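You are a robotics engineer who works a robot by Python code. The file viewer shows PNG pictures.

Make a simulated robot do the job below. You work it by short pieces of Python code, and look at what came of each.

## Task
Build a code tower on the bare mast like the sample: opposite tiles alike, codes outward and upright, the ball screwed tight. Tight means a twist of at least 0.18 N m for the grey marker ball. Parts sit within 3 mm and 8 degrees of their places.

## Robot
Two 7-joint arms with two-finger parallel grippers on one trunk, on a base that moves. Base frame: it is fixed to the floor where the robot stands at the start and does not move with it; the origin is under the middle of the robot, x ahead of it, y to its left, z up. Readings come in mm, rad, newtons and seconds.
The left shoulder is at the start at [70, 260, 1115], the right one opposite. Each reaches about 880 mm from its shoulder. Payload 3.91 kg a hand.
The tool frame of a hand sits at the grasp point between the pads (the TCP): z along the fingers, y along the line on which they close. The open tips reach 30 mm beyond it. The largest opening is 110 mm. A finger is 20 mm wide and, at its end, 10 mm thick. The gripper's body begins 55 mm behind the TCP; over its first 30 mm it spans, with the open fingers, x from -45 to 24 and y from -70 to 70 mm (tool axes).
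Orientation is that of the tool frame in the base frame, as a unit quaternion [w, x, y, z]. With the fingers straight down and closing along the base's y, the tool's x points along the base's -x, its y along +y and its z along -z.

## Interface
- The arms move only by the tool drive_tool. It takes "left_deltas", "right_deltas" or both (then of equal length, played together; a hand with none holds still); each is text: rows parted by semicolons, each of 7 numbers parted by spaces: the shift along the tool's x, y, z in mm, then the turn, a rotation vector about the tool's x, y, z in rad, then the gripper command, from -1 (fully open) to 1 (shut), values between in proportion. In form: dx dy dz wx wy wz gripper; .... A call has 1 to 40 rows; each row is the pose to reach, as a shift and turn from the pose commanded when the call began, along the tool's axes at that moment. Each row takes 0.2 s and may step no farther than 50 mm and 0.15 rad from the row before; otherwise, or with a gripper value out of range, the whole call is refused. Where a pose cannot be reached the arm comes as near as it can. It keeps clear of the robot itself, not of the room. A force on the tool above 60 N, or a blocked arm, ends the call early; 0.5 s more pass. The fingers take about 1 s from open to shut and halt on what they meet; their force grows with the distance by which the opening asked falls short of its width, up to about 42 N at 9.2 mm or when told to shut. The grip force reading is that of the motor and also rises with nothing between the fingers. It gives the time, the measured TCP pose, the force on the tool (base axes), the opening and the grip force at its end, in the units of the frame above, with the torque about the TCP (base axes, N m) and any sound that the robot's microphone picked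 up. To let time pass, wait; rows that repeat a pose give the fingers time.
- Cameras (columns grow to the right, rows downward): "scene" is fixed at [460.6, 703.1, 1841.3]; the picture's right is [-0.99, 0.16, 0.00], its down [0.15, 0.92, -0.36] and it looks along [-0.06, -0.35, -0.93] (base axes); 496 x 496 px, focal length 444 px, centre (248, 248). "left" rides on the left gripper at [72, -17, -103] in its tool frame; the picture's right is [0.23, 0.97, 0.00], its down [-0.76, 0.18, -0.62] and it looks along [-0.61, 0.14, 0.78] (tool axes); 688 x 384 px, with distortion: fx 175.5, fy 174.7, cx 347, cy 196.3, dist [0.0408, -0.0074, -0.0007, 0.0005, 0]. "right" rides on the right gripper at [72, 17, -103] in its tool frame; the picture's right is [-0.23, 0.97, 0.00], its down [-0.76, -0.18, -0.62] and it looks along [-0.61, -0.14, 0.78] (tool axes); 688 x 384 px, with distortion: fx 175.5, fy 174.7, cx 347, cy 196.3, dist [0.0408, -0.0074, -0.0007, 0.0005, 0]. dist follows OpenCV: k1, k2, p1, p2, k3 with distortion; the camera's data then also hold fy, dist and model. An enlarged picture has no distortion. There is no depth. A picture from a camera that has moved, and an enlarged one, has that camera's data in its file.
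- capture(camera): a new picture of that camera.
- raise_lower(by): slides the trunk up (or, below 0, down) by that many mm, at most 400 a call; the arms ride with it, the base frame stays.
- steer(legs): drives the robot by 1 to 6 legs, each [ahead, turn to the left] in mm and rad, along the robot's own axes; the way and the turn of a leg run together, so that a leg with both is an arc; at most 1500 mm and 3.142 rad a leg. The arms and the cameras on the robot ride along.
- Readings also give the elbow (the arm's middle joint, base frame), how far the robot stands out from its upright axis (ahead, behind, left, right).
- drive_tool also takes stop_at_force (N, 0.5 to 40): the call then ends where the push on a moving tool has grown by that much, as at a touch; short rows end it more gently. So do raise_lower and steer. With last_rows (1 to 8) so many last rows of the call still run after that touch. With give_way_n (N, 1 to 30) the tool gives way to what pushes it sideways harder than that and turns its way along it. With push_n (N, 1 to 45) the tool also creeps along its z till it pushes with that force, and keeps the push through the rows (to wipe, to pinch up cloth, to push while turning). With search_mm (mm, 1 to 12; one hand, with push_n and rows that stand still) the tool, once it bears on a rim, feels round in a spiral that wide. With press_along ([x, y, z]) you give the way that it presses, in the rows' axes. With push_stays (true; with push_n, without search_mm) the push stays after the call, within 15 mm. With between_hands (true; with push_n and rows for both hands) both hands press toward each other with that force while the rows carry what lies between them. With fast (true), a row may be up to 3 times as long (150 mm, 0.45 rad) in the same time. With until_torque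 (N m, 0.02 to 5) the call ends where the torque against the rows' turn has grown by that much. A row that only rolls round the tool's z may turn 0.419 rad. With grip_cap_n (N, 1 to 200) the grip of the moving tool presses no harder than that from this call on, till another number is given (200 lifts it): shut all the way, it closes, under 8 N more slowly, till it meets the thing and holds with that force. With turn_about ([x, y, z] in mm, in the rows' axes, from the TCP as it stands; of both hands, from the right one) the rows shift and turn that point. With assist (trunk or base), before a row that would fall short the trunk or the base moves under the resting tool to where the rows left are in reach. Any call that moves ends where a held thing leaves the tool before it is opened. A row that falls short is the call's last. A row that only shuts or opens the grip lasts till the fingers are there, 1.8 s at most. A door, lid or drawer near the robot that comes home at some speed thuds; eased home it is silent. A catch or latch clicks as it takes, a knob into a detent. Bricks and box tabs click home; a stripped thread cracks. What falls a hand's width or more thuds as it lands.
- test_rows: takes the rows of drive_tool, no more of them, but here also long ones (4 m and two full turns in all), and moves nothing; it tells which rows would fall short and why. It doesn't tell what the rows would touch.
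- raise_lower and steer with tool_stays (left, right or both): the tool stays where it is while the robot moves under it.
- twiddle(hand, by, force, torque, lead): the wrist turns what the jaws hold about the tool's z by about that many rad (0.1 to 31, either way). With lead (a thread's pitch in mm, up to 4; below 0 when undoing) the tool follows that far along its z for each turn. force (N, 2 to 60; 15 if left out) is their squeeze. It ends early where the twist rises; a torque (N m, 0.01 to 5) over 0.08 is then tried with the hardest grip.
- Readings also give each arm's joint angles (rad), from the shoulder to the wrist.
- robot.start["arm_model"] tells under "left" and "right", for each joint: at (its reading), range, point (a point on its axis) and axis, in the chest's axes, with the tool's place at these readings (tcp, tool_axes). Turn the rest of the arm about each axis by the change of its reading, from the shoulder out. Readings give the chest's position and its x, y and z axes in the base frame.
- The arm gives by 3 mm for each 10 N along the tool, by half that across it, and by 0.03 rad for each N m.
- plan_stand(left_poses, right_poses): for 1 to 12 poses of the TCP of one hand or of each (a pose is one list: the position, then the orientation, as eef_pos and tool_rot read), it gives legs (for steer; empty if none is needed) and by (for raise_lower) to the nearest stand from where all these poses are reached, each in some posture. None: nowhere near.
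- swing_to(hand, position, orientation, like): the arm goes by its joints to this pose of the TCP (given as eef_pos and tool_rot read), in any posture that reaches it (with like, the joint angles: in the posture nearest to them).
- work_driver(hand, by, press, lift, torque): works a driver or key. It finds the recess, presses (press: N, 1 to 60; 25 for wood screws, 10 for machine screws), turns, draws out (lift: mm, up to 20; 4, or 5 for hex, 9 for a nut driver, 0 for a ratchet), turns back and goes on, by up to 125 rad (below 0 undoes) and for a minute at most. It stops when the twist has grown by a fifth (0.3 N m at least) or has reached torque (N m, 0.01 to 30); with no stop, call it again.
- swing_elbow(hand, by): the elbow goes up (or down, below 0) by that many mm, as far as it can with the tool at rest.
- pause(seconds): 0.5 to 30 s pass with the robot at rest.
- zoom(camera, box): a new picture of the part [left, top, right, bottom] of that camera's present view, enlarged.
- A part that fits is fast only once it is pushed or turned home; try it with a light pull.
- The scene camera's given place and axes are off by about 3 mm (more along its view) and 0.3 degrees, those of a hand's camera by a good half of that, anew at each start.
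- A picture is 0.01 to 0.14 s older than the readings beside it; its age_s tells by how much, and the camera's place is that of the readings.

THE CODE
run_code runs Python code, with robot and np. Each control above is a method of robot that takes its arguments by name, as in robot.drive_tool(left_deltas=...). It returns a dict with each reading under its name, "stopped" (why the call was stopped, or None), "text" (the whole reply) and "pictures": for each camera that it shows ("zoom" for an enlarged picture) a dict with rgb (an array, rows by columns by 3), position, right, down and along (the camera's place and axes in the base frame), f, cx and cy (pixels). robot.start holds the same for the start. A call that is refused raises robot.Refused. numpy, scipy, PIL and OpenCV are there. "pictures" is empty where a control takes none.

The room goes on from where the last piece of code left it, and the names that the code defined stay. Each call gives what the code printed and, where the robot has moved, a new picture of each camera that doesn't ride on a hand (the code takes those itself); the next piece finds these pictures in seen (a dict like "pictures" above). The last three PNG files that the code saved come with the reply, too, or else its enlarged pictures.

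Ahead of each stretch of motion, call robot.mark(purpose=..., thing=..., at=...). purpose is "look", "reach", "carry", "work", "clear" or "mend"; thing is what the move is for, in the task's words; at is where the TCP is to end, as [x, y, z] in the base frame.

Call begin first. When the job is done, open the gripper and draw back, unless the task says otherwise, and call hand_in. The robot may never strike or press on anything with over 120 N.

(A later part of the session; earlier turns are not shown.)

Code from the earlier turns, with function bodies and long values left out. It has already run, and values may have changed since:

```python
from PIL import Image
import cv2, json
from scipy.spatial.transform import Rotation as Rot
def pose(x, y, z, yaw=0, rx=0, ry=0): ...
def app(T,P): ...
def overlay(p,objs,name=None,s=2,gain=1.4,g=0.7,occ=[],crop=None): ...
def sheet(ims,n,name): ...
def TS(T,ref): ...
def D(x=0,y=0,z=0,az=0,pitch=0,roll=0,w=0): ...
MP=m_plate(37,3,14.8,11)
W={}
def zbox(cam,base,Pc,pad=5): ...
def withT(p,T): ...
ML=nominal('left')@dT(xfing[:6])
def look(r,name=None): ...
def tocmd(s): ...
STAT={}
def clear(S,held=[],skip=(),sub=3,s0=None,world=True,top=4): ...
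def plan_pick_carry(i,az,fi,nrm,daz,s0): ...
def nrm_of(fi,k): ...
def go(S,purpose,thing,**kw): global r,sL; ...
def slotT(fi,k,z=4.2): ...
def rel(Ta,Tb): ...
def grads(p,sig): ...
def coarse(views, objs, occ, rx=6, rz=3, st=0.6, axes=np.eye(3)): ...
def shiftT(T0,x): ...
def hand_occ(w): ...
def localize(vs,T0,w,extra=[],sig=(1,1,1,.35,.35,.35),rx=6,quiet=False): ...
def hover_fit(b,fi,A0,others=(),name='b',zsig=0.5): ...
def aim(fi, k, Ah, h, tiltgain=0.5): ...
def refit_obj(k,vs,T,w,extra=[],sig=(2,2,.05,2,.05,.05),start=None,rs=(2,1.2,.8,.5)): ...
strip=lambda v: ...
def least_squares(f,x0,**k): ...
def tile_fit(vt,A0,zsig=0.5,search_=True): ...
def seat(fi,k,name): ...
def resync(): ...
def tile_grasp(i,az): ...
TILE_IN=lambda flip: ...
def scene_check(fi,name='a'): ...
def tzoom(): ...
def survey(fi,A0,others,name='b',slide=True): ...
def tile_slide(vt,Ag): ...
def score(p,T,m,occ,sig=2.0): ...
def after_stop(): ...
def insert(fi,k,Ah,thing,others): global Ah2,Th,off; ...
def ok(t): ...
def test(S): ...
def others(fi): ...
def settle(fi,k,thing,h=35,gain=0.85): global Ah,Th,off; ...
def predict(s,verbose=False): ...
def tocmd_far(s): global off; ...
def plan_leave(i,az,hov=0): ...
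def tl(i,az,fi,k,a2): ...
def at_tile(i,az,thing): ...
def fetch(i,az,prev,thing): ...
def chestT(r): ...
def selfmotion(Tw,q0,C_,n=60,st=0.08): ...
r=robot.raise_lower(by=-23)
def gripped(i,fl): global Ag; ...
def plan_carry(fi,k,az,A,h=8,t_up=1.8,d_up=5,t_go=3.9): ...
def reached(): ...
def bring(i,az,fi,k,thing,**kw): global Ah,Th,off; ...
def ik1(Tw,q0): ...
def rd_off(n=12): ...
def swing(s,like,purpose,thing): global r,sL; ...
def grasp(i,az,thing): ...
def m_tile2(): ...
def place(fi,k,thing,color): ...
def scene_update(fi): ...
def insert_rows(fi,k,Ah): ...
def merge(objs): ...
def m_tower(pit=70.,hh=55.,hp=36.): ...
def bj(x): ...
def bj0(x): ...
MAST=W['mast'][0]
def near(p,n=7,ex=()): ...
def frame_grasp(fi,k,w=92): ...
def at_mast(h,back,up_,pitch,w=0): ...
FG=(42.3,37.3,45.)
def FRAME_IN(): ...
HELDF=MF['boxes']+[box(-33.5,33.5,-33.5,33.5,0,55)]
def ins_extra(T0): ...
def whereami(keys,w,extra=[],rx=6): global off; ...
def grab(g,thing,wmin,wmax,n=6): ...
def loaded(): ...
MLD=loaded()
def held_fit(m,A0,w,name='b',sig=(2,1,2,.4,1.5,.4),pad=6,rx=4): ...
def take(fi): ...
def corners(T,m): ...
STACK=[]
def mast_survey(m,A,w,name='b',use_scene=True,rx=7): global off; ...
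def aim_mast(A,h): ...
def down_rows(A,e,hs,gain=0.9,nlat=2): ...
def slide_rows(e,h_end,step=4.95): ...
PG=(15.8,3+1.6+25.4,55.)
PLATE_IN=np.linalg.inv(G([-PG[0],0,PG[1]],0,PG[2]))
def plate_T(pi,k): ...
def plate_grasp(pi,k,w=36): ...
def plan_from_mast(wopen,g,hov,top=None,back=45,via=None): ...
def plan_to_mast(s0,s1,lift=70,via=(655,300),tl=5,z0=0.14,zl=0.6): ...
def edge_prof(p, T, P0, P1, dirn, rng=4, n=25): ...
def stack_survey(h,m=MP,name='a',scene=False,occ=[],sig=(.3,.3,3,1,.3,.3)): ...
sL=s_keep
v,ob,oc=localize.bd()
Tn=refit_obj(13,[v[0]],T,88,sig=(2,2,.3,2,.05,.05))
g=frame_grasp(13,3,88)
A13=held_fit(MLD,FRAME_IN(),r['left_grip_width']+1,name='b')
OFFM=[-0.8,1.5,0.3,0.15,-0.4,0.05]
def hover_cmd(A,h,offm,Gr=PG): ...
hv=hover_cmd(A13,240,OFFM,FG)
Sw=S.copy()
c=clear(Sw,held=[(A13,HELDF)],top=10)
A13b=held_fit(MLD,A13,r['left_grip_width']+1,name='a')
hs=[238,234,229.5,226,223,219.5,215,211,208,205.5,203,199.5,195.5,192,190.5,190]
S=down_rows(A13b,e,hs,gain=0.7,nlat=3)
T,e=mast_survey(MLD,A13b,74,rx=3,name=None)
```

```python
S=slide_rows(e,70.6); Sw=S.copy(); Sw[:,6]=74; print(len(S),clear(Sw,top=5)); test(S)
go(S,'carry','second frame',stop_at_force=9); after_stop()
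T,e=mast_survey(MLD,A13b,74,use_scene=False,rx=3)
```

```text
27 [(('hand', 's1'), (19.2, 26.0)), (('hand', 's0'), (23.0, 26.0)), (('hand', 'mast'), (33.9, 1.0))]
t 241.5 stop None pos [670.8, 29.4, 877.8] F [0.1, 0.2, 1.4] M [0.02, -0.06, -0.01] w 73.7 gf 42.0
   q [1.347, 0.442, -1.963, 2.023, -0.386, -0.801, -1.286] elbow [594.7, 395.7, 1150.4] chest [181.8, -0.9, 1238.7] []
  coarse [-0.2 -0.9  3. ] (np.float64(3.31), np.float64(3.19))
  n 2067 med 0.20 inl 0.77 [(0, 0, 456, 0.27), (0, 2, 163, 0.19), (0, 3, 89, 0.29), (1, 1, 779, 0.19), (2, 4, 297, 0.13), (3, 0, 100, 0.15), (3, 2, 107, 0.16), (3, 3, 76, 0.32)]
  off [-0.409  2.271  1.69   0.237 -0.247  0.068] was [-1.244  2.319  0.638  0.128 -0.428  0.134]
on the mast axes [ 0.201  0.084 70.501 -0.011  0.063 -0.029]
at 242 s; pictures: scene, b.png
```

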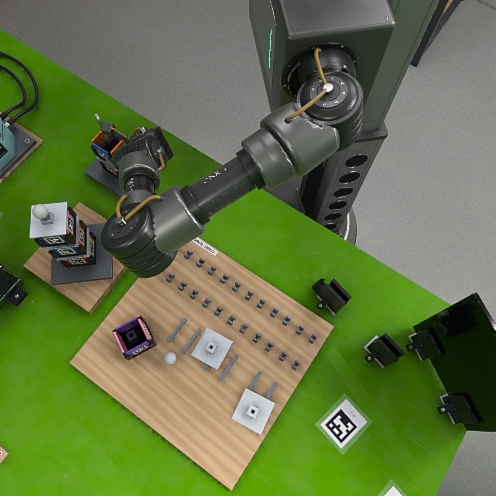

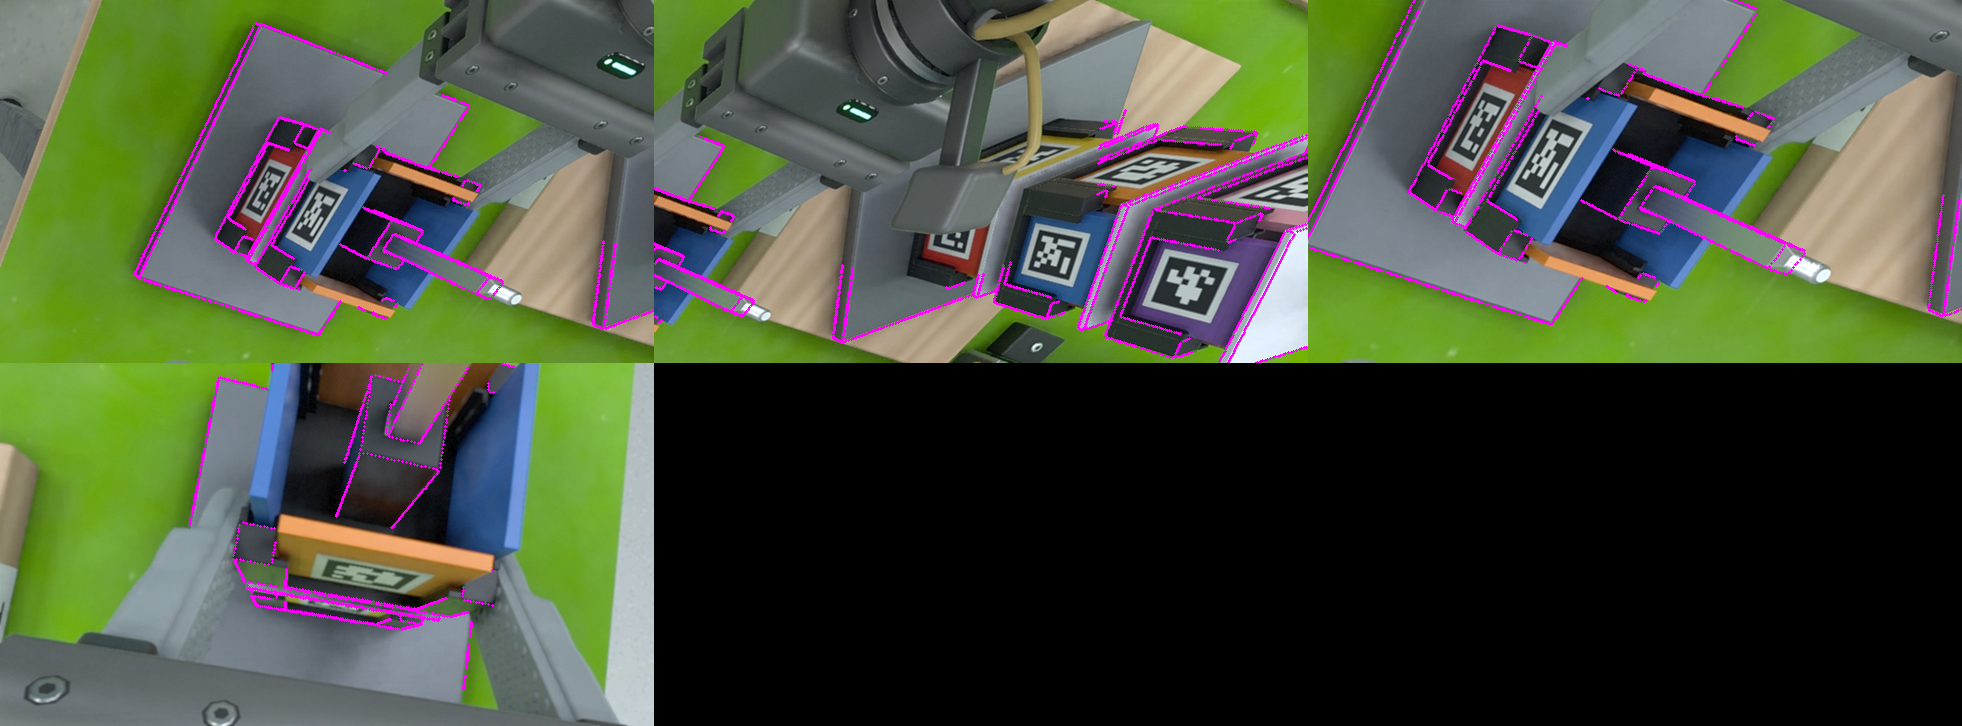

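```python
Tf=MAST@pose(0,0,70.4,-90); STACK.append((Tf,MLD)); STAT['s2']=[Tf,HELDF]
for k in range(4): print(k,np.round(plate_grasp(16,k),1),np.round(plate_grasp(17,k),1))
g=plate_grasp(16,3); off=np.array([-0.8,2.3,1.5,0.2,-0.3,0.05])
o,S=plan_from_mast(88,g,30,top=None,back=45)
print(np.round(S,1)); print(clear(S,s0=o,top=8)); test(np.vstack([o,S]))
print(clear([tocmd(g)],top=8))
```

```text
0 [513.8 523.7 800.   51.9  56.1   7.8  36. ] [441.5 682.2 802.6  54.1  47.7   1.2  36. ]
1 [535.9 526.5 798.1 141.8  62.8  -1.1  36. ] [463.4 685.7 800.3 144.2  56.2   7.3  36. ]
2 [ 533.4  548.5  800.6 -128.1   53.9   -7.8   36. ] [ 459.8  707.7  798.7 -125.9   62.3   -1.2   36. ]
3 [511.3 545.8 802.4 -38.2  47.2   1.1  36. ] [437.8 704.2 801.  -35.8  53.8  -7.3  36. ]
[[671.2  30.3 877.1 -44.7  44.4  -0.8  88. ]
 [663.   38.5 886.4 -44.7  44.4  -0.8  88. ]
 [650.5  51.1 900.3 -44.7  44.4  -0.8  88. ]
 [639.7  68.9 909.6 -44.5  44.5  -0.7  88. ]
 [630.9  97.5 911.4 -44.2  44.6  -0.7  87.8]
 [621.2 133.8 911.4 -43.7  44.8  -0.5  83.3]
 [611.4 170.6 911.4 -43.2  45.   -0.4  70.5]
 [601.7 207.3 911.1 -42.7  45.2  -0.3  53.5]
 [591.9 244.  908.3 -42.2  45.4  -0.2  40.7]
 [582.1 280.7 901.4 -41.7  45.6  -0.1  36.2]
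 [572.3 317.4 892.7 -41.3  45.8   0.   36. ]
 [562.5 354.1 884.1 -40.8  46.1   0.1  36. ]
 [552.7 390.9 875.5 -40.3  46.3   0.3  36. ]
 [543.  427.6 866.8 -39.8  46.5   0.4  36. ]
 [533.2 464.3 858.2 -39.3  46.7   0.5  36. ]
 [523.4 500.9 849.5 -38.8  46.9   0.6  36. ]
 [515.6 530.4 840.9 -38.4  47.1   0.7  36. ]
 [512.3 542.5 834.  -38.3  47.1   0.7  36. ]
 [512.1 543.5 831.1 -38.3  47.1   0.7  36. ]
 [512.1 543.5 830.9 -38.3  47.1   0.7  36. ]]
[(('hand', 's2'), (6.8, 2.3)), (('hand', 16), (20.6, 20.0)), (('hand', 's1'), (21.2, 0.0)), (('hand', 's0'), (25.7, 0.0)), (('hand', 'mast'), (40.8, 0.0))]
[(('hand', 16), (1.6, 0.0)), (('hand', 'board'), (9.2, 0.0)), (('hand', 'rail3'), (10.1, 0.0)), (('hand', 'table'), (14.7, 0.0)), (('hand', 17), (43.1, 0.0))]
at 242 s; pictures: scene
```

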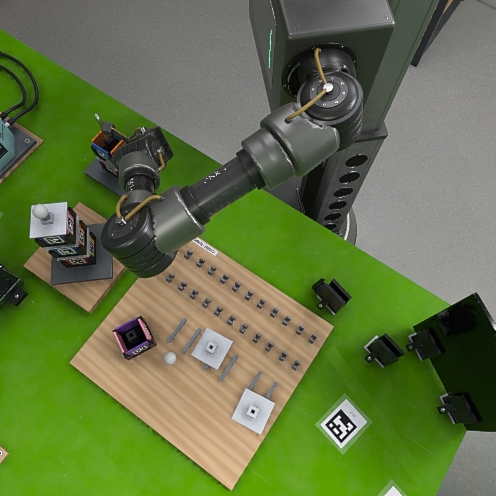

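```python
go(o,'clear','second frame'); reached()
go(S,'reach','second plate'); reached()
T=whereami([16,12],36)
v,ob,oc=localize.bd(); print([q['key'] for q in v])
Tn=refit_obj(16,[v[0]],T,36,sig=(2,2,1,2,1,1)); print(rel(W[16][0],Tn)); W[16][0]=Tn
v,ob,oc=localize.bd(); ob=[tuple(W[k]) for k in W]
sheet([overlay(q,ob,None,s=1.4,occ=oc,gain=1.4,g=0.7) for q in v[:2]],2,'a')
g=plate_grasp(16,3); print(g,tocmd(g)); print(clear([tocmd(g)],top=5))
```

```text
t 242.3 stop None pos [671.6, 28.7, 877.1] F [-0.3, 0.5, -0.1] M [0.01, -0.04, 0.01] w 88.5 gf 0.1
   q [1.347, 0.442, -1.963, 2.021, -0.391, -0.798, -1.281] elbow [594.7, 395.7, 1150.4] chest [181.9, -0.9, 1238.7] []
t 246.4 stop None pos [510.7, 543.1, 832.6] F [0.4, -0.3, 0.1] M [0.03, 0.02, -0.02] w 36.0 gf 0.0
   q [1.086, 1.651, -2.15, 1.78, 0.164, 0.332, -2.15] elbow [238.4, 639.4, 1228.7] chest [181.8, -0.7, 1238.8] []
  coarse [-1.2  0.  -1. ] (np.float64(2.84), np.float64(2.43)) fit n 406 med 0.07 inl 0.96 [(16, 0.09), (12, 0.07)]
  off [-2.254  2.509  0.31   0.228 -0.521  0.033] was [-0.8   2.3   1.5   0.2  -0.3   0.05]
[16, 12]
n 188 med|e| 0.06 inl 0.93
  moved [-0.005  0.463  0.651 -0.172 -0.24   0.487]
[-0.005  0.463  0.651 -0.239  0.487 -0.172]
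[511.067 546.296 803.051 -38.326  47.474   0.574  36.   ] [513.321 543.788 802.741 -38.361  47.207   0.073  36.   ]
[(('hand', 16), (1.6, 0.0)), (('hand', 'rail3'), (10.2, 0.0)), (('hand', 'board'), (10.2, 0.0)), (('hand', 'table'), (15.6, 0.0)), (('hand', 17), (42.8, 0.0))]
at 246 s; pictures: scene, a.png
```

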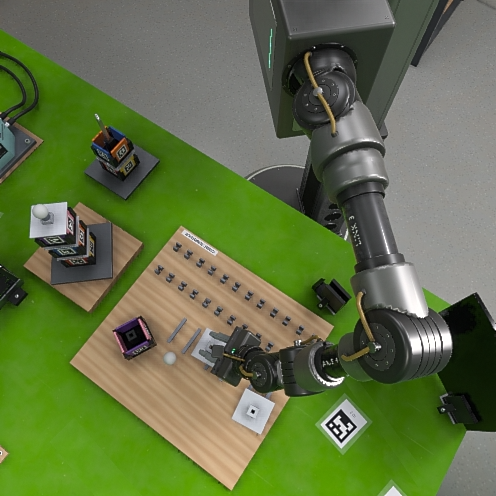

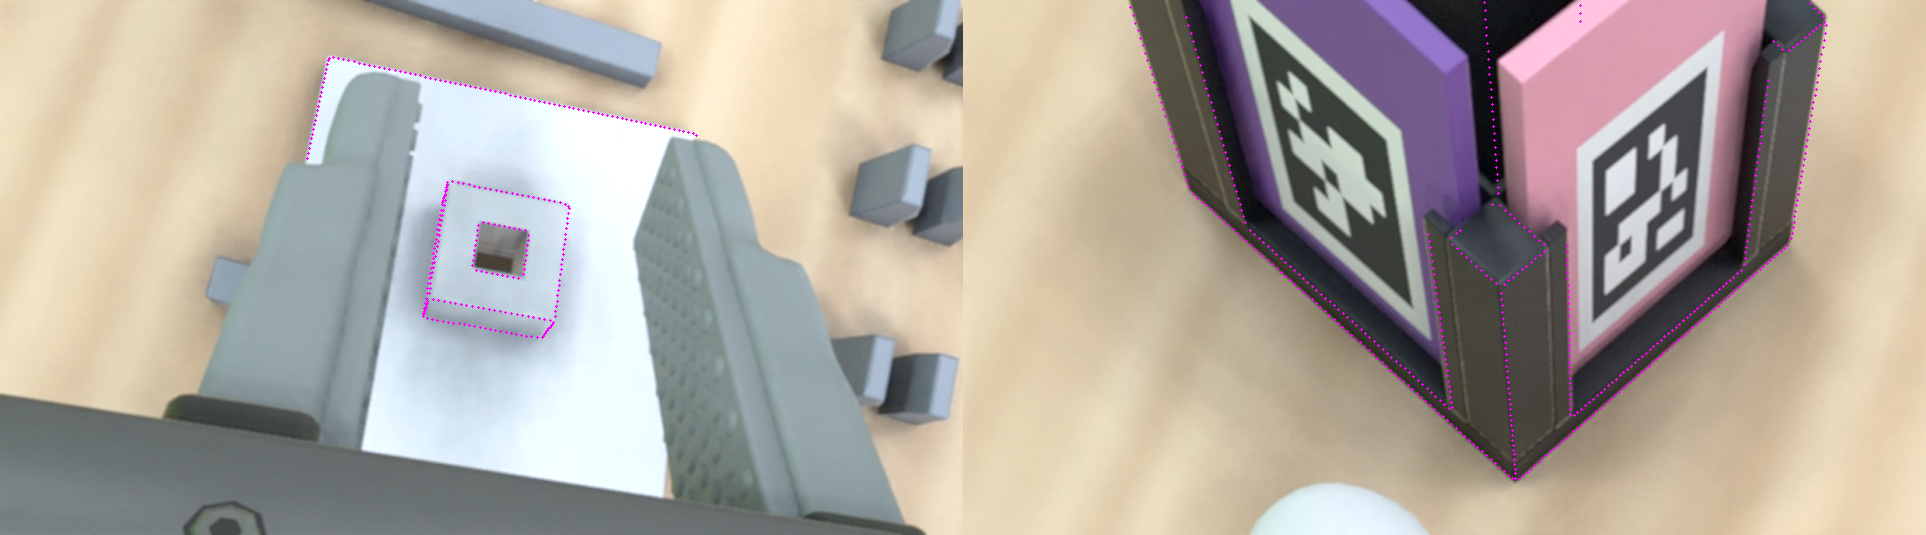

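```python
BALLV=[]
def ballshot(T):
    b=withT(look(r),T@ML); z=zbox('left',b,np.array([[619.2+a,548.5+b_,c] for a in (-17,17) for b_ in (-17,17) for c in (765,808)]),pad=3)
    if z is not None: z=withT(z,T@ML); BALLV.append(z)
    return z
zb_=ballshot(T); Image.fromarray(cv2.resize(zb_['rgb'],None,fx=2,fy=2)).save('a.png')
grab(g,'second plate',18,24,n=4)
Ap=held_fit(MP,PLATE_IN,r['left_grip_width']+1,name='b')
```

```text
[(('hand', 16), (1.6, 3.0)), (('hand', 'rail3'), (10.2, 3.0)), (('hand', 'board'), (10.2, 3.0)), (('hand', 'table'), (15.6, 3.0))]
t 248.3 stop None pos [511.8, 543.8, 805.2] F [-0.6, 0.1, 1.4] M [-0.06, -0.01, -0.02] w 21.2 gf 41.9
   q [1.026, 1.562, -2.21, 1.695, 0.304, 0.349, -2.103] elbow [264.8, 637.5, 1207.2] chest [181.8, -0.7, 1238.8] []
  in hand [ 0.108 -0.246 -1.262  0.613  0.304  0.128] sd [0.055 0.046 0.115 0.107 0.1   0.059] n 301 med 0.05 inl 0.95
at 248 s; pictures: scene, a.png, b.png
```

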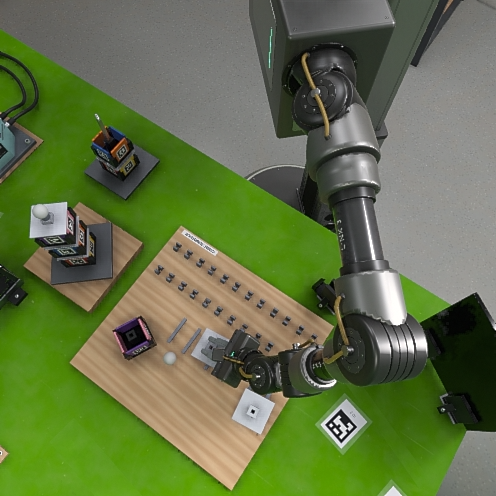

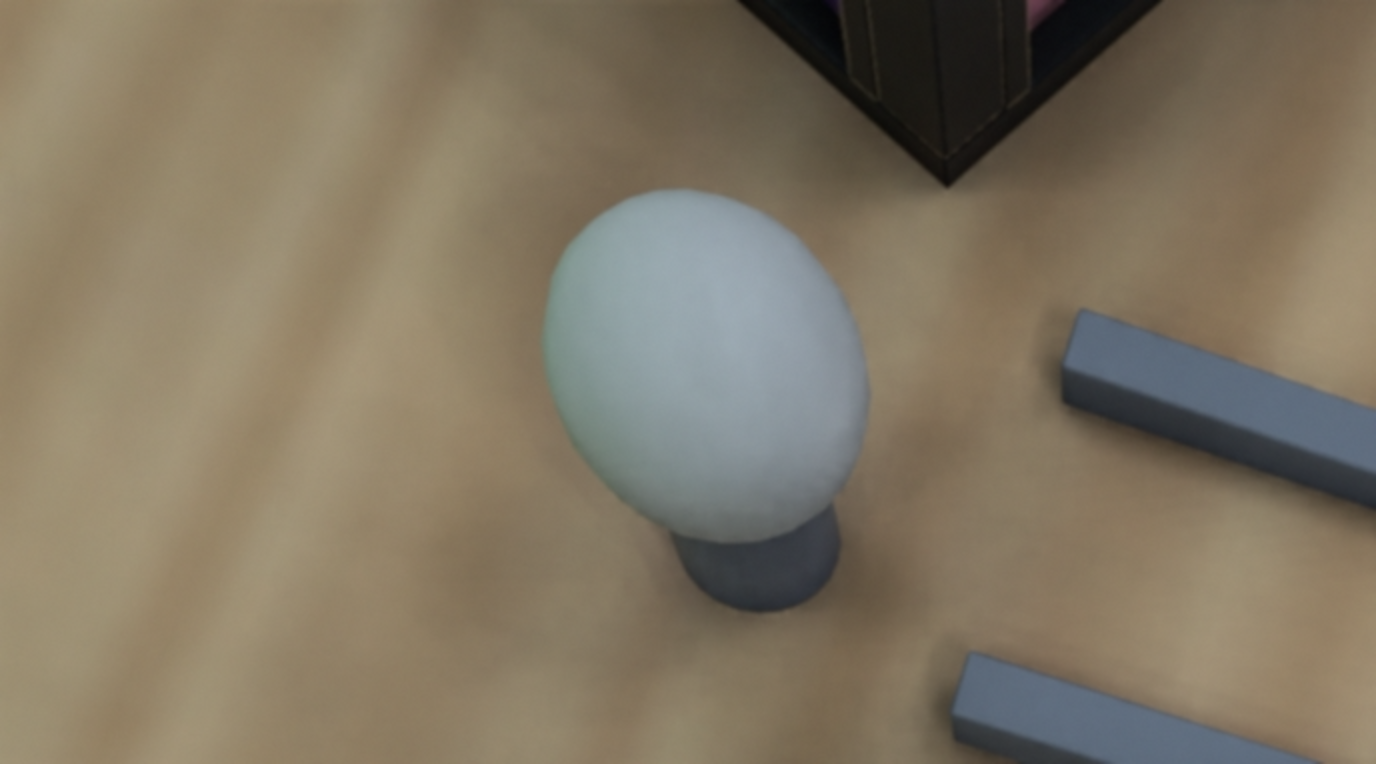

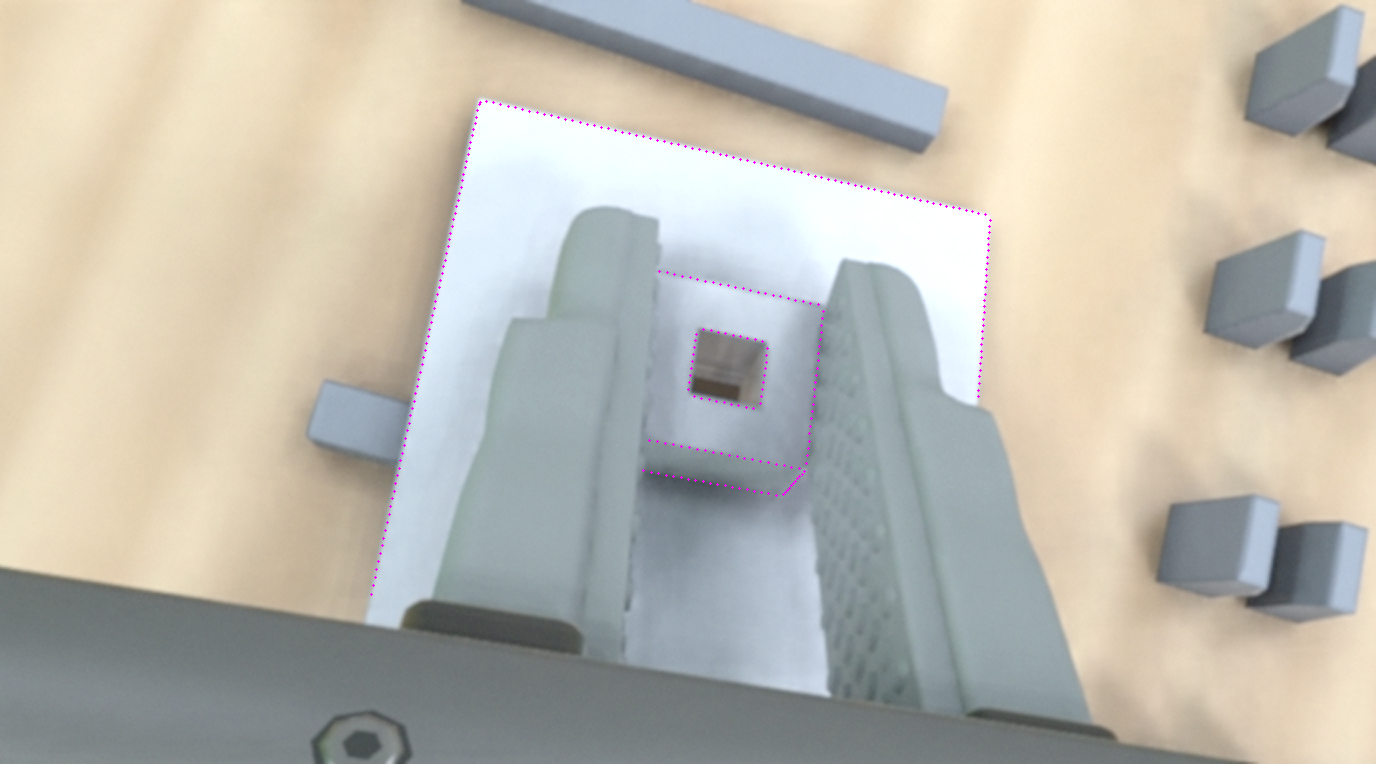

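```python
W16=W.pop(16)
OFFM=[-0.8,1.5,0.2,0.15,-0.4,0.05]
hv=hover_cmd(Ap,238,OFFM,PG); print(hv)
S=plan_to_mast(sL,hv,lift=50,via=(592,290),tl=4.4,z0=0.2,zl=0.55)
Sw=S.copy(); Sw[:,6]=22
print(np.round(S[:,:5],1)); c=clear(Sw,held=[(Ap,MP['boxes'])],top=10); print(c); test(S)
assert min(d[0] for k,d in c if d[1]>2.1)>11
go(S,'carry','second plate'); reached()
Ap2=held_fit(MP,Ap,r['left_grip_width']+1,name=None); print(rel(Ap,Ap2))
off=np.array(OFFM); T,e=mast_survey(MP,Ap2,22,rx=3)
v=mast_survey.v; Tp=T@Ap2
print('scene: left top edge',edge_prof(v[-1],Tp,[35,37,3],[-25,37,3],[0,1,0]))
print('scene: front top edge',edge_prof(v[-1],Tp,[37,35,3],[37,-35,3],[1,0,0]))
print('right: right top edge',edge_prof(v[2],Tp,[35,-37,3],[-25,-37,3],[0,1,0]))
print('right: front top edge',edge_prof(v[2],Tp,[37,35,3],[37,-35,3],[1,0,0]))
```

```text
[ 691.553   11.695 1038.296  -43.923   55.12    -0.998    0.   ]
[[ 513.3  543.8  804.7  -38.4   47.2]
 [ 513.3  543.8  815.5  -38.4   47.2]
 [ 513.4  543.7  833.2  -38.4   47.2]
 [ 514.6  539.4  847.7  -38.4   47.3]
 [ 518.9  524.3  852.6  -38.6   47.5]
 [ 526.6  497.7  852.7  -38.9   47.9]
 [ 536.2  465.5  852.8  -39.3   48.5]
 [ 546.1  432.9  855.1  -39.8   49.2]
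 [ 556.1  400.5  864.6  -40.3   49.9]
 [ 566.4  368.   883.2  -40.8   50.6]
 [ 576.9  335.7  908.7  -41.2   51.3]
 [ 587.5  303.4  936.1  -41.7   52. ]
 [ 598.3  271.2  963.6  -42.2   52.7]
 [ 609.3  239.   990.8  -42.7   53.4]
 [ 620.4  206.9 1014.6  -43.2   54. ]
 [ 631.7  174.8 1030.5  -43.6   54.6]
 [ 643.2  142.8 1037.3  -43.8   54.9]
 [ 654.7  110.8 1038.3  -43.9   55.1]
 [ 666.4   78.9 1038.3  -43.9   55.1]
 [ 677.9   48.1 1038.3  -43.9   55.1]
 [ 686.5   25.1 1038.3  -43.9   55.1]
 [ 690.7   13.8 1038.3  -43.9   55.1]
 [ 691.6   11.7 1038.3  -43.9   55.1]
 [ 691.6   11.7 1038.3  -43.9   55.1]]
[(('load', 'rail3'), (0.8, 0.0)), (('load', 'board'), (1.2, 0.0)), (('load', 'table'), (6.6, 0.0)), (('load', 'rail1'), (8.6, 0.0)), (('hand', 'rail3'), (12.1, 0.0)), (('load', 'stud'), (12.1, 19.0)), (('hand', 'board'), (12.2, 0.0)), (('load', 'rail2'), (15.3, 0.0)), (('hand', 'table'), (17.6, 0.0)), (('hand', 'stud'), (18.9, 20.7))]
t 253.4 stop None pos [691.6, 10.4, 1037.6] F [0.3, 0.7, -0.1] M [0.01, 0.01, -0.04] w 21.2 gf 41.8
   q [1.637, 0.447, -1.826, 2.203, -0.616, -0.799, -0.941] elbow [602.2, 399.4, 1257.0] chest [182.2, 0.2, 1243.6] []
  in hand [-0.159 -0.177  0.861  0.34   0.294  0.204] sd [0.056 0.05  0.128 0.112 0.104 0.058] n 274 med 0.04 inl 0.99
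[-0.262 -0.059  0.862  0.34   0.294  0.204]
  coarse [ 1.2 -0.2 -1. ] (np.float64(3.38), np.float64(2.95))
  n 1558 med 0.20 inl 0.79 [(0, 0, 417, 0.3), (0, 2, 164, 0.18), (0, 3, 85, 0.23), (0, 4, 334, 0.18), (1, 1, 231, 0.22), (2, 5, 183, 0.14), (3, 1, 70, 0.12), (4, 0, 34, 0.1), (5, 5, 40, 0.07)]
  off [ 0.805  1.569 -0.947  0.404 -0.195  0.146] was [-0.8   1.5   0.2   0.15 -0.4   0.05]
on the mast axes [  0.679   1.149 237.626   0.382   0.618   0.301]
scene: left top edge [(np.float64(0.0), np.float64(-5.6)), (np.float64(1.2), np.float64(-7.3))]
scene: front top edge [(np.float64(-0.6), np.float64(1.1)), (np.float64(0.2), np.float64(-19.0))]
right: right top edge [(np.float64(-2.5), np.float64(10.5)), (np.float64(-0.5), np.float64(3.6))]
right: front top edge [(np.float64(0.3), np.float64(-17.7))]
at 253 s; pictures: scene, b.png
```

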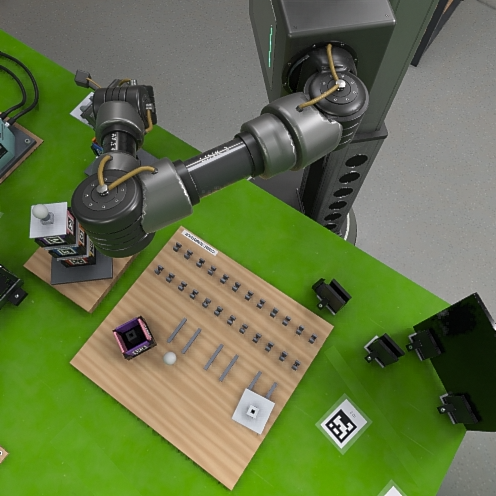

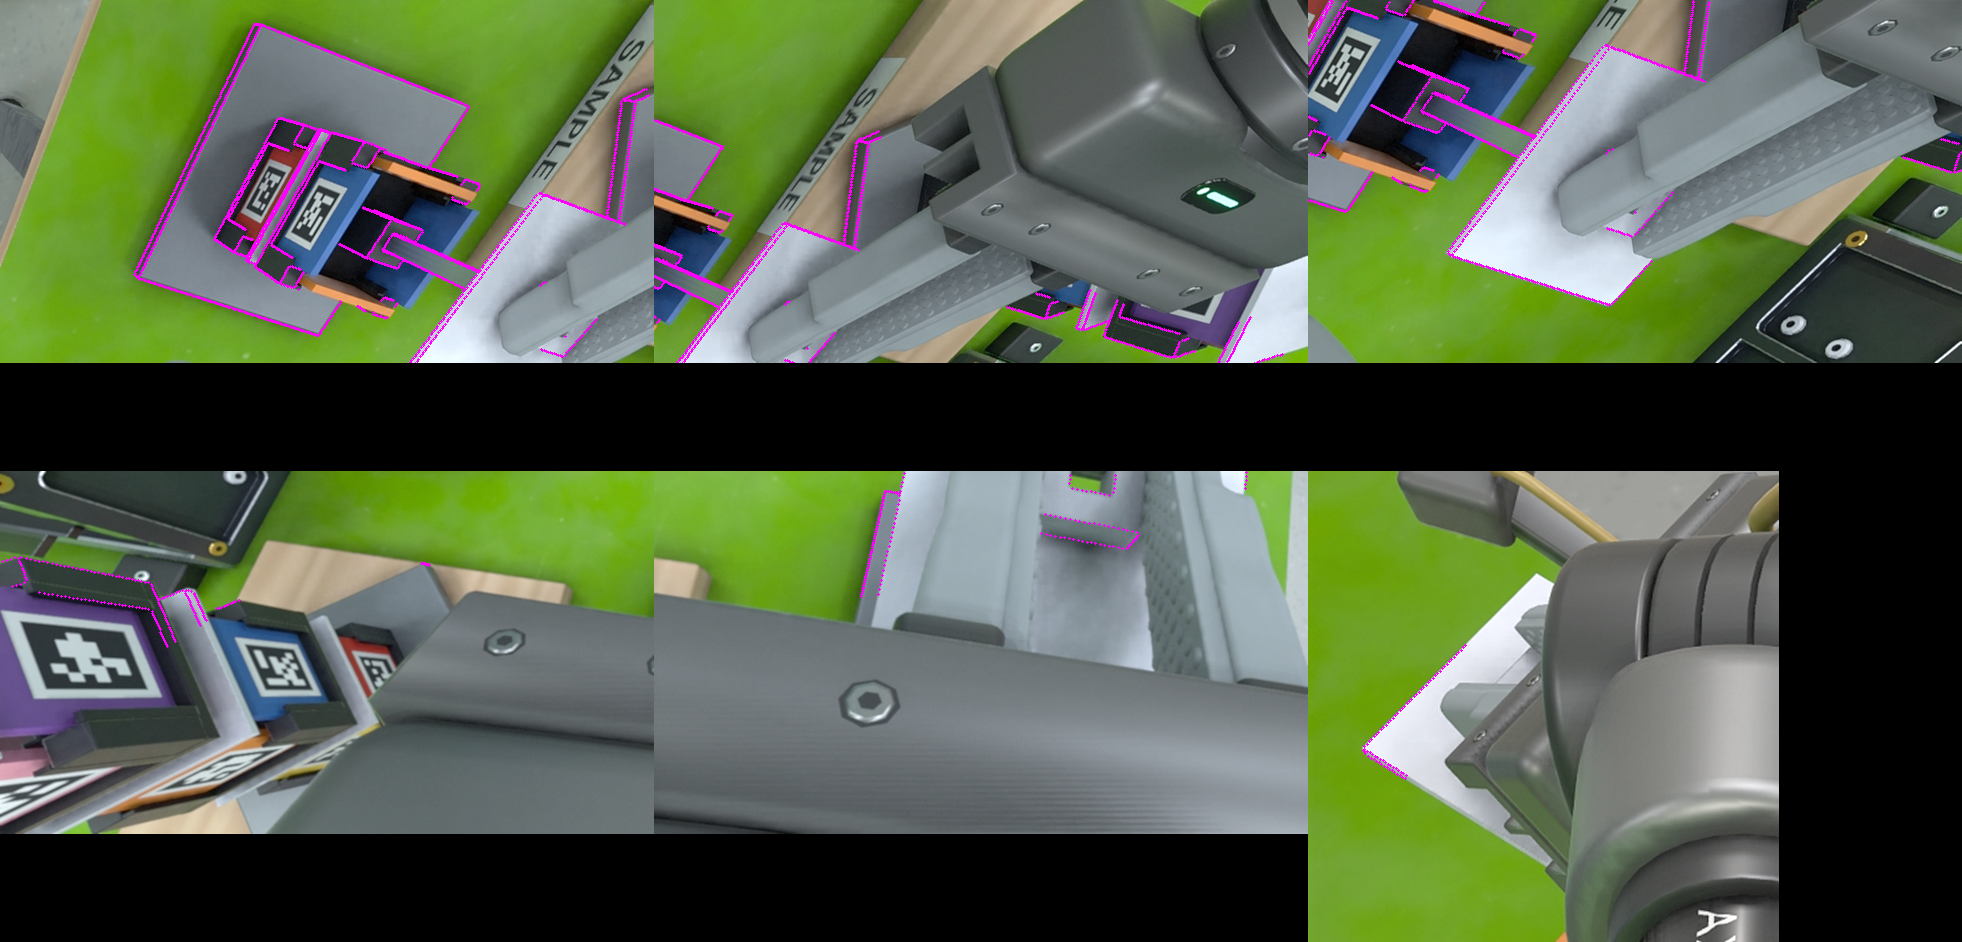

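```python
hs=[235.5,232,228.5,225.5,223,220,215.5,211.5,208.5,206,203.5,200,196,192,190,189.5]
S=down_rows(Ap2,e,hs,gain=0.65,nlat=3); print(np.round(S[[0,2,-1]],2)); test(S)
go(S,'carry','second plate',stop_at_force=5); after_stop()
b=withT(look(r),ML); z=zbox('left',b,app(Ap2,[[a,b_,c] for a in (-20,20) for b_ in (-20,20) for c in (0,35)]))
Image.fromarray(overlay(withT(z,ML),[(Ap2,MP)],None,s=1.5,gain=1.2,g=0.8)).save('a.png')
T,e=mast_survey(MP,Ap2,22,name=None,use_scene=True,rx=2)
```

```text
[[ 691.27   11.71 1036.11  -43.99   55.25   -1.08    0.  ]
 [ 690.69   11.74 1029.    -44.12   55.52   -1.24    0.  ]
 [ 690.69   11.74  990.    -44.12   55.52   -1.24    0.  ]]
t 256.8 stop None pos [689.7, 10.6, 992.0] F [0.8, -0.3, 0.5] M [-0.01, -0.01, 0.01] w 21.2 gf 42.1
   q [1.485, 0.478, -1.843, 2.161, -0.431, -0.848, -1.196] elbow [597.4, 409.1, 1200.9] chest [180.8, 0.3, 1239.4] []
  coarse [-2.  -0.6  1. ] (np.float64(3.3), np.float64(2.69))
  n 1446 med 0.20 inl 0.76 [(0, 0, 368, 0.29), (0, 2, 167, 0.22), (0, 3, 85, 0.23), (0, 4, 293, 0.17), (1, 1, 231, 0.19), (2, 5, 179, 0.1), (3, 1, 41, 0.45), (4, 0, 54, 0.09), (5, 5, 28, 0.03)]
  off [-1.064  1.217 -0.02   0.51  -0.576 -0.233] was [ 0.805  1.569 -0.947  0.404 -0.195  0.146]
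on the mast axes [ -0.766  -1.069 190.418   0.474   0.015  -0.274]
at 257 s; pictures: scene, a.png
```

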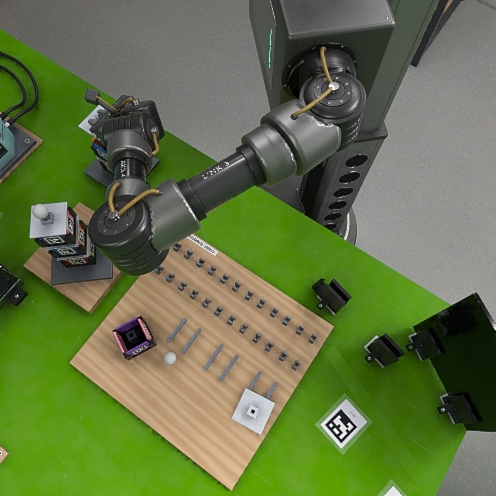

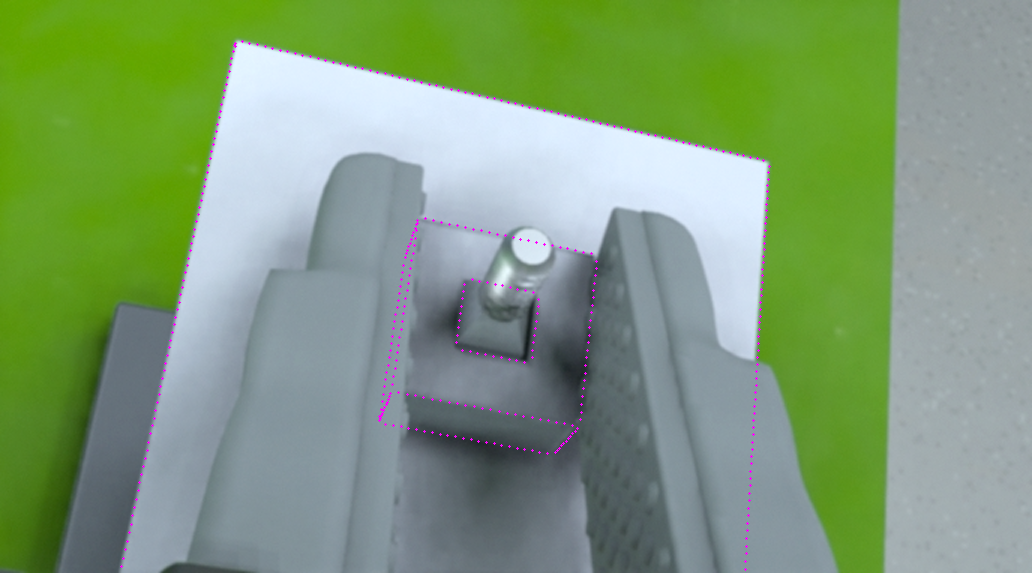

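```python
zst2=withT(z,ML); Ap_st2=Ap2.copy()
S=slide_rows(e,126.0); n=len(S); S[:,0]+=0.3*np.minimum(1,np.arange(1,n+1)/3); Sw=S.copy(); Sw[:,6]=22; print(len(S),clear(Sw,top=5)); test(S)
go(S,'carry','second plate',stop_at_force=9); after_stop()
T,e=mast_survey(MP,Ap2,22,use_scene=False,rx=2,name=None)
vv,obb=stack_survey(125.5,occ=[(T,hand_occ(22))])
```

```text
16 [(('hand', 's2'), (4.5, 15.0)), (('hand', 'mast'), (6.1, 0.0)), (('hand', 'stud'), (7.2, 0.0))]
t 260.2 stop None pos [689.1, 10.5, 928.0] F [1.3, -1.9, 2.5] M [-0.01, -0.03, -0.01] w 21.2 gf 41.7
   q [1.3, 0.496, -1.888, 2.061, -0.154, -0.843, -1.524] elbow [582.1, 414.1, 1138.3] chest [180.6, 0.2, 1239.8] []
  coarse [0.1 0.1 1. ] (np.float64(3.44), np.float64(3.15))
  n 1497 med 0.20 inl 0.79 [(0, 0, 413, 0.24), (0, 2, 167, 0.18), (0, 3, 87, 0.34), (0, 4, 147, 0.23), (1, 1, 427, 0.25), (2, 5, 186, 0.12), (3, 0, 70, 0.09)]
  off [-1.115  1.021  1.323  0.824 -0.654 -0.357] was [-1.064  1.217 -0.02   0.51  -0.576 -0.233]
on the mast axes [ -0.537  -0.924 126.297   0.755   0.176  -0.398]
  part [ -0.709   0.258 127.899   0.061   0.08   -0.158] sd [0.042 0.214 0.355 0.09  0.266 0.201] n 2350 med 0.22 inl 0.71 [0. 0. 0.]
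  part [  0.066   0.02  128.384   0.39    0.192  -0.001] sd [0.091 0.284 0.478 0.181 0.235 0.258] n 2275 med 0.23 inl 0.70 [0. 0. 0.]
at 260 s; pictures: scene, a.png
```

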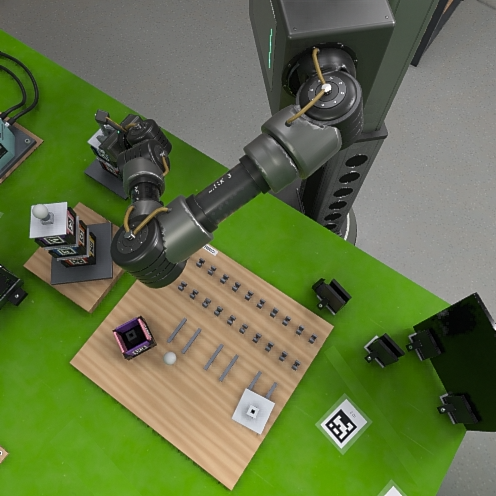

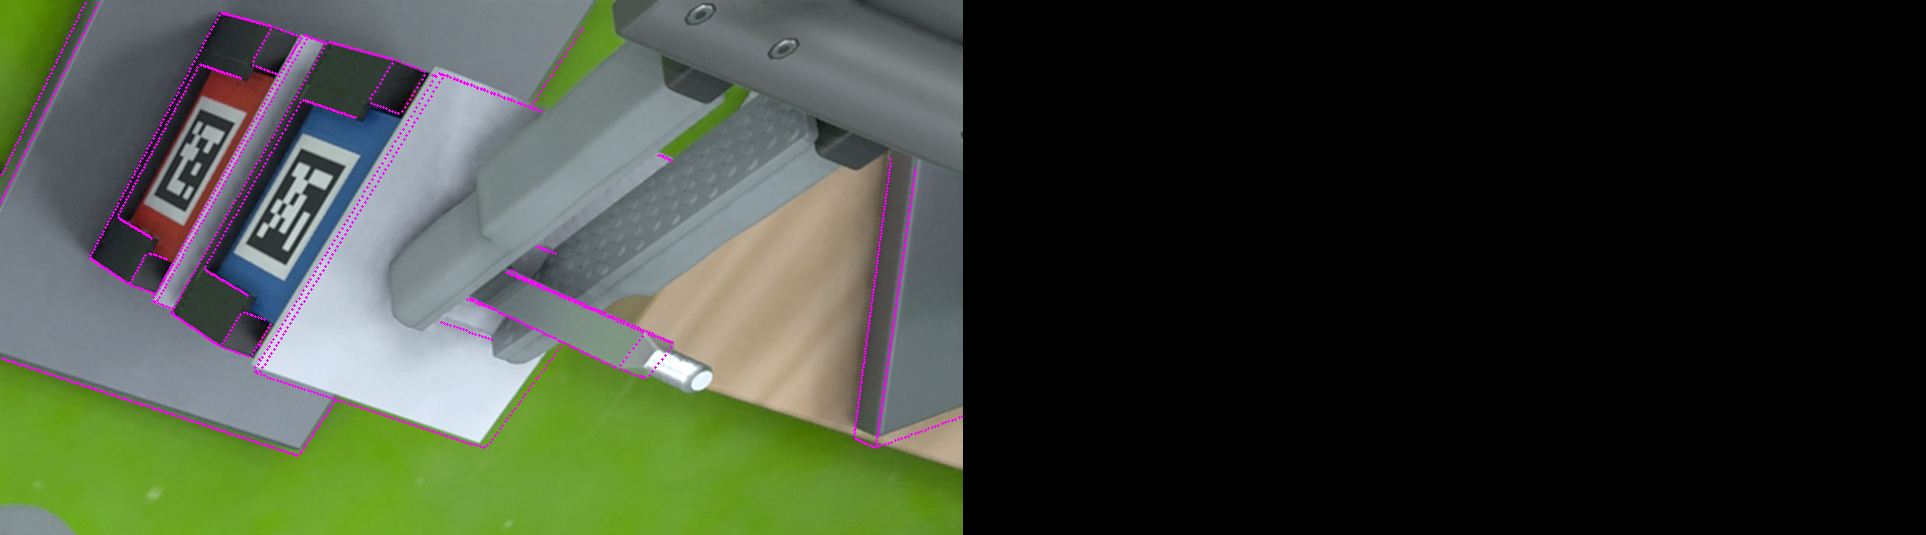

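```python
Tpl=MAST@pose(0,0,125.6,-90); STACK.append((Tpl,MP)); STAT['s3']=[Tpl,MP['boxes']]
g=frame_grasp(12,0,88); print(g)
off=np.array([-1.5,2.5,1.2,0.15,-0.4,0])
s_keep=sL.copy(); sL=sL+D(z=1.2)
o,S=plan_from_mast(36,g,56,top=None,back=45); sL=s_keep
print(np.round(o,1)); print(np.round(S,1))
print(clear(S,s0=o,top=8)); print(clear([tocmd(g)],top=6)); test(np.vstack([o,S]))
```

```text
[657.954 472.494 802.25   20.027  45.      0.     88.   ]
[691.   11.7 925.8 -44.1  55.5  -1.2  36. ]
[[689.4  13.3 927.5 -44.1  55.5  -1.2  36. ]
 [681.1  21.3 936.8 -44.1  55.5  -1.2  36. ]
 [668.6  33.9 950.7 -44.1  55.5  -1.2  36. ]
 [660.3  51.9 960.  -42.6  55.3  -1.2  36. ]
 [658.8  81.5 961.8 -38.3  54.5  -1.1  36.2]
 [658.8 119.1 961.8 -32.7  53.6  -1.   40.7]
 [658.9 157.1 961.8 -27.   52.6  -0.9  53.5]
 [659.  195.1 959.7 -21.3  51.6  -0.8  70.5]
 [659.  233.1 951.7 -15.6  50.7  -0.7  83.3]
 [659.1 271.1 939.   -9.9  49.7  -0.6  87.8]
 [659.2 309.1 925.9  -4.2  48.7  -0.5  88. ]
 [659.2 347.1 912.7   1.6  47.7  -0.4  88. ]
 [659.3 385.1 899.6   7.3  46.8  -0.3  88. ]
 [659.4 423.  886.4  13.   45.8  -0.1  88. ]
 [659.4 454.6 873.3  17.7  45.   -0.   88. ]
 [659.5 468.7 862.4  19.8  44.6  -0.   88. ]
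 [659.5 470.  857.5  20.   44.6  -0.   88. ]
 [659.5 470.  857.   20.   44.6  -0.   88. ]]
[(('hand', 's3'), (3.5, 0.0)), (('hand', 's2'), (6.7, 0.0)), (('hand', 'mast'), (13.8, 1.0)), (('hand', 'in12_3'), (15.6, 18.0)), (('hand', 'in12_1'), (15.7, 18.0)), (('hand', 'in12_2'), (21.0, 18.0)), (('hand', 'ball'), (29.3, 18.0)), (('hand', 12), (29.9, 18.0))]
[(('hand', 12), (7.0, 0.0)), (('hand', 'ball'), (7.0, 0.0)), (('hand', 'board'), (9.0, 0.0)), (('hand', 'in12_1'), (10.4, 0.0)), (('hand', 'in12_3'), (10.4, 0.0)), (('hand', 'table'), (14.5, 0.0))]
at 260 s; pictures: scene
```

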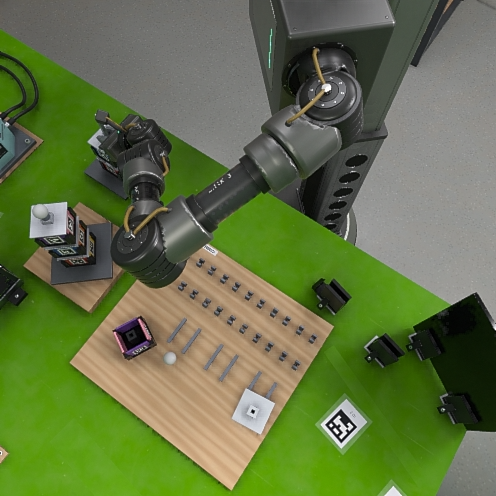

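```python
o1=o.copy(); o1[6]=0; o1[2]-=0.4
go(np.vstack([o1,o]),'clear','second plate'); reached()
go(S,'reach','third frame'); reached()
T=whereami([12,'sample'],88)
v,ob,oc=localize.bd(); print([q['key'] for q in v])
Tn=refit_obj(12,[v[0]],T,88,sig=(2,2,.3,2,.05,.05)); W[12][0]=Tn
ob=[tuple(W[k]) for k in W]
sheet([overlay(q,ob,None,s=1.4,occ=oc,gain=1.4,g=0.7) for q in v[:2]],2,'a')
g=frame_grasp(12,0,88); print(g); print(clear([tocmd(g)],top=6))
```

```text
t 261.0 stop None pos [689.0, 10.4, 927.7] F [-0.1, 0.0, 1.0] M [0.01, 0.0, 0.01] w 36.0 gf 0.1
   q [1.299, 0.492, -1.887, 2.065, -0.155, -0.855, -1.517] elbow [583.0, 414.4, 1138.3] chest [180.9, 0.2, 1239.7] []
t 265.1 stop None pos [657.9, 469.2, 859.1] F [-0.4, 0.1, 0.4] M [-0.04, 0.01, 0.01] w 87.6 gf 0.1
   q [1.332, 1.262, -2.084, 2.073, -0.229, -0.986, -1.004] elbow [384.0, 612.8, 1188.8] chest [181.2, -1.3, 1238.9] []
  coarse [-0.6  0.6  1. ] (np.float64(3.37), np.float64(2.72)) fit n 276 med 0.12 inl 0.96 [(12, 0.12)]
  off [-1.896  2.938  2.416  0.005 -0.205 -0.057] was [-1.5   2.5   1.2   0.15 -0.4   0.  ]
[12]
n 475 med|e| 0.15 inl 0.87
  moved [-0.046  0.069  0.059  0.028  0.031 -0.001]
[657.894 472.524 802.309  20.055  45.      0.     88.   ]
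[(('hand', 12), (6.9, 0.0)), (('hand', 'ball'), (7.0, 0.0)), (('hand', 'board'), (9.1, 0.0)), (('hand', 'in12_3'), (10.3, 0.0)), (('hand', 'in12_1'), (10.5, 0.0)), (('hand', 'table'), (14.5, 0.0))]
at 265 s; pictures: scene, a.png
```

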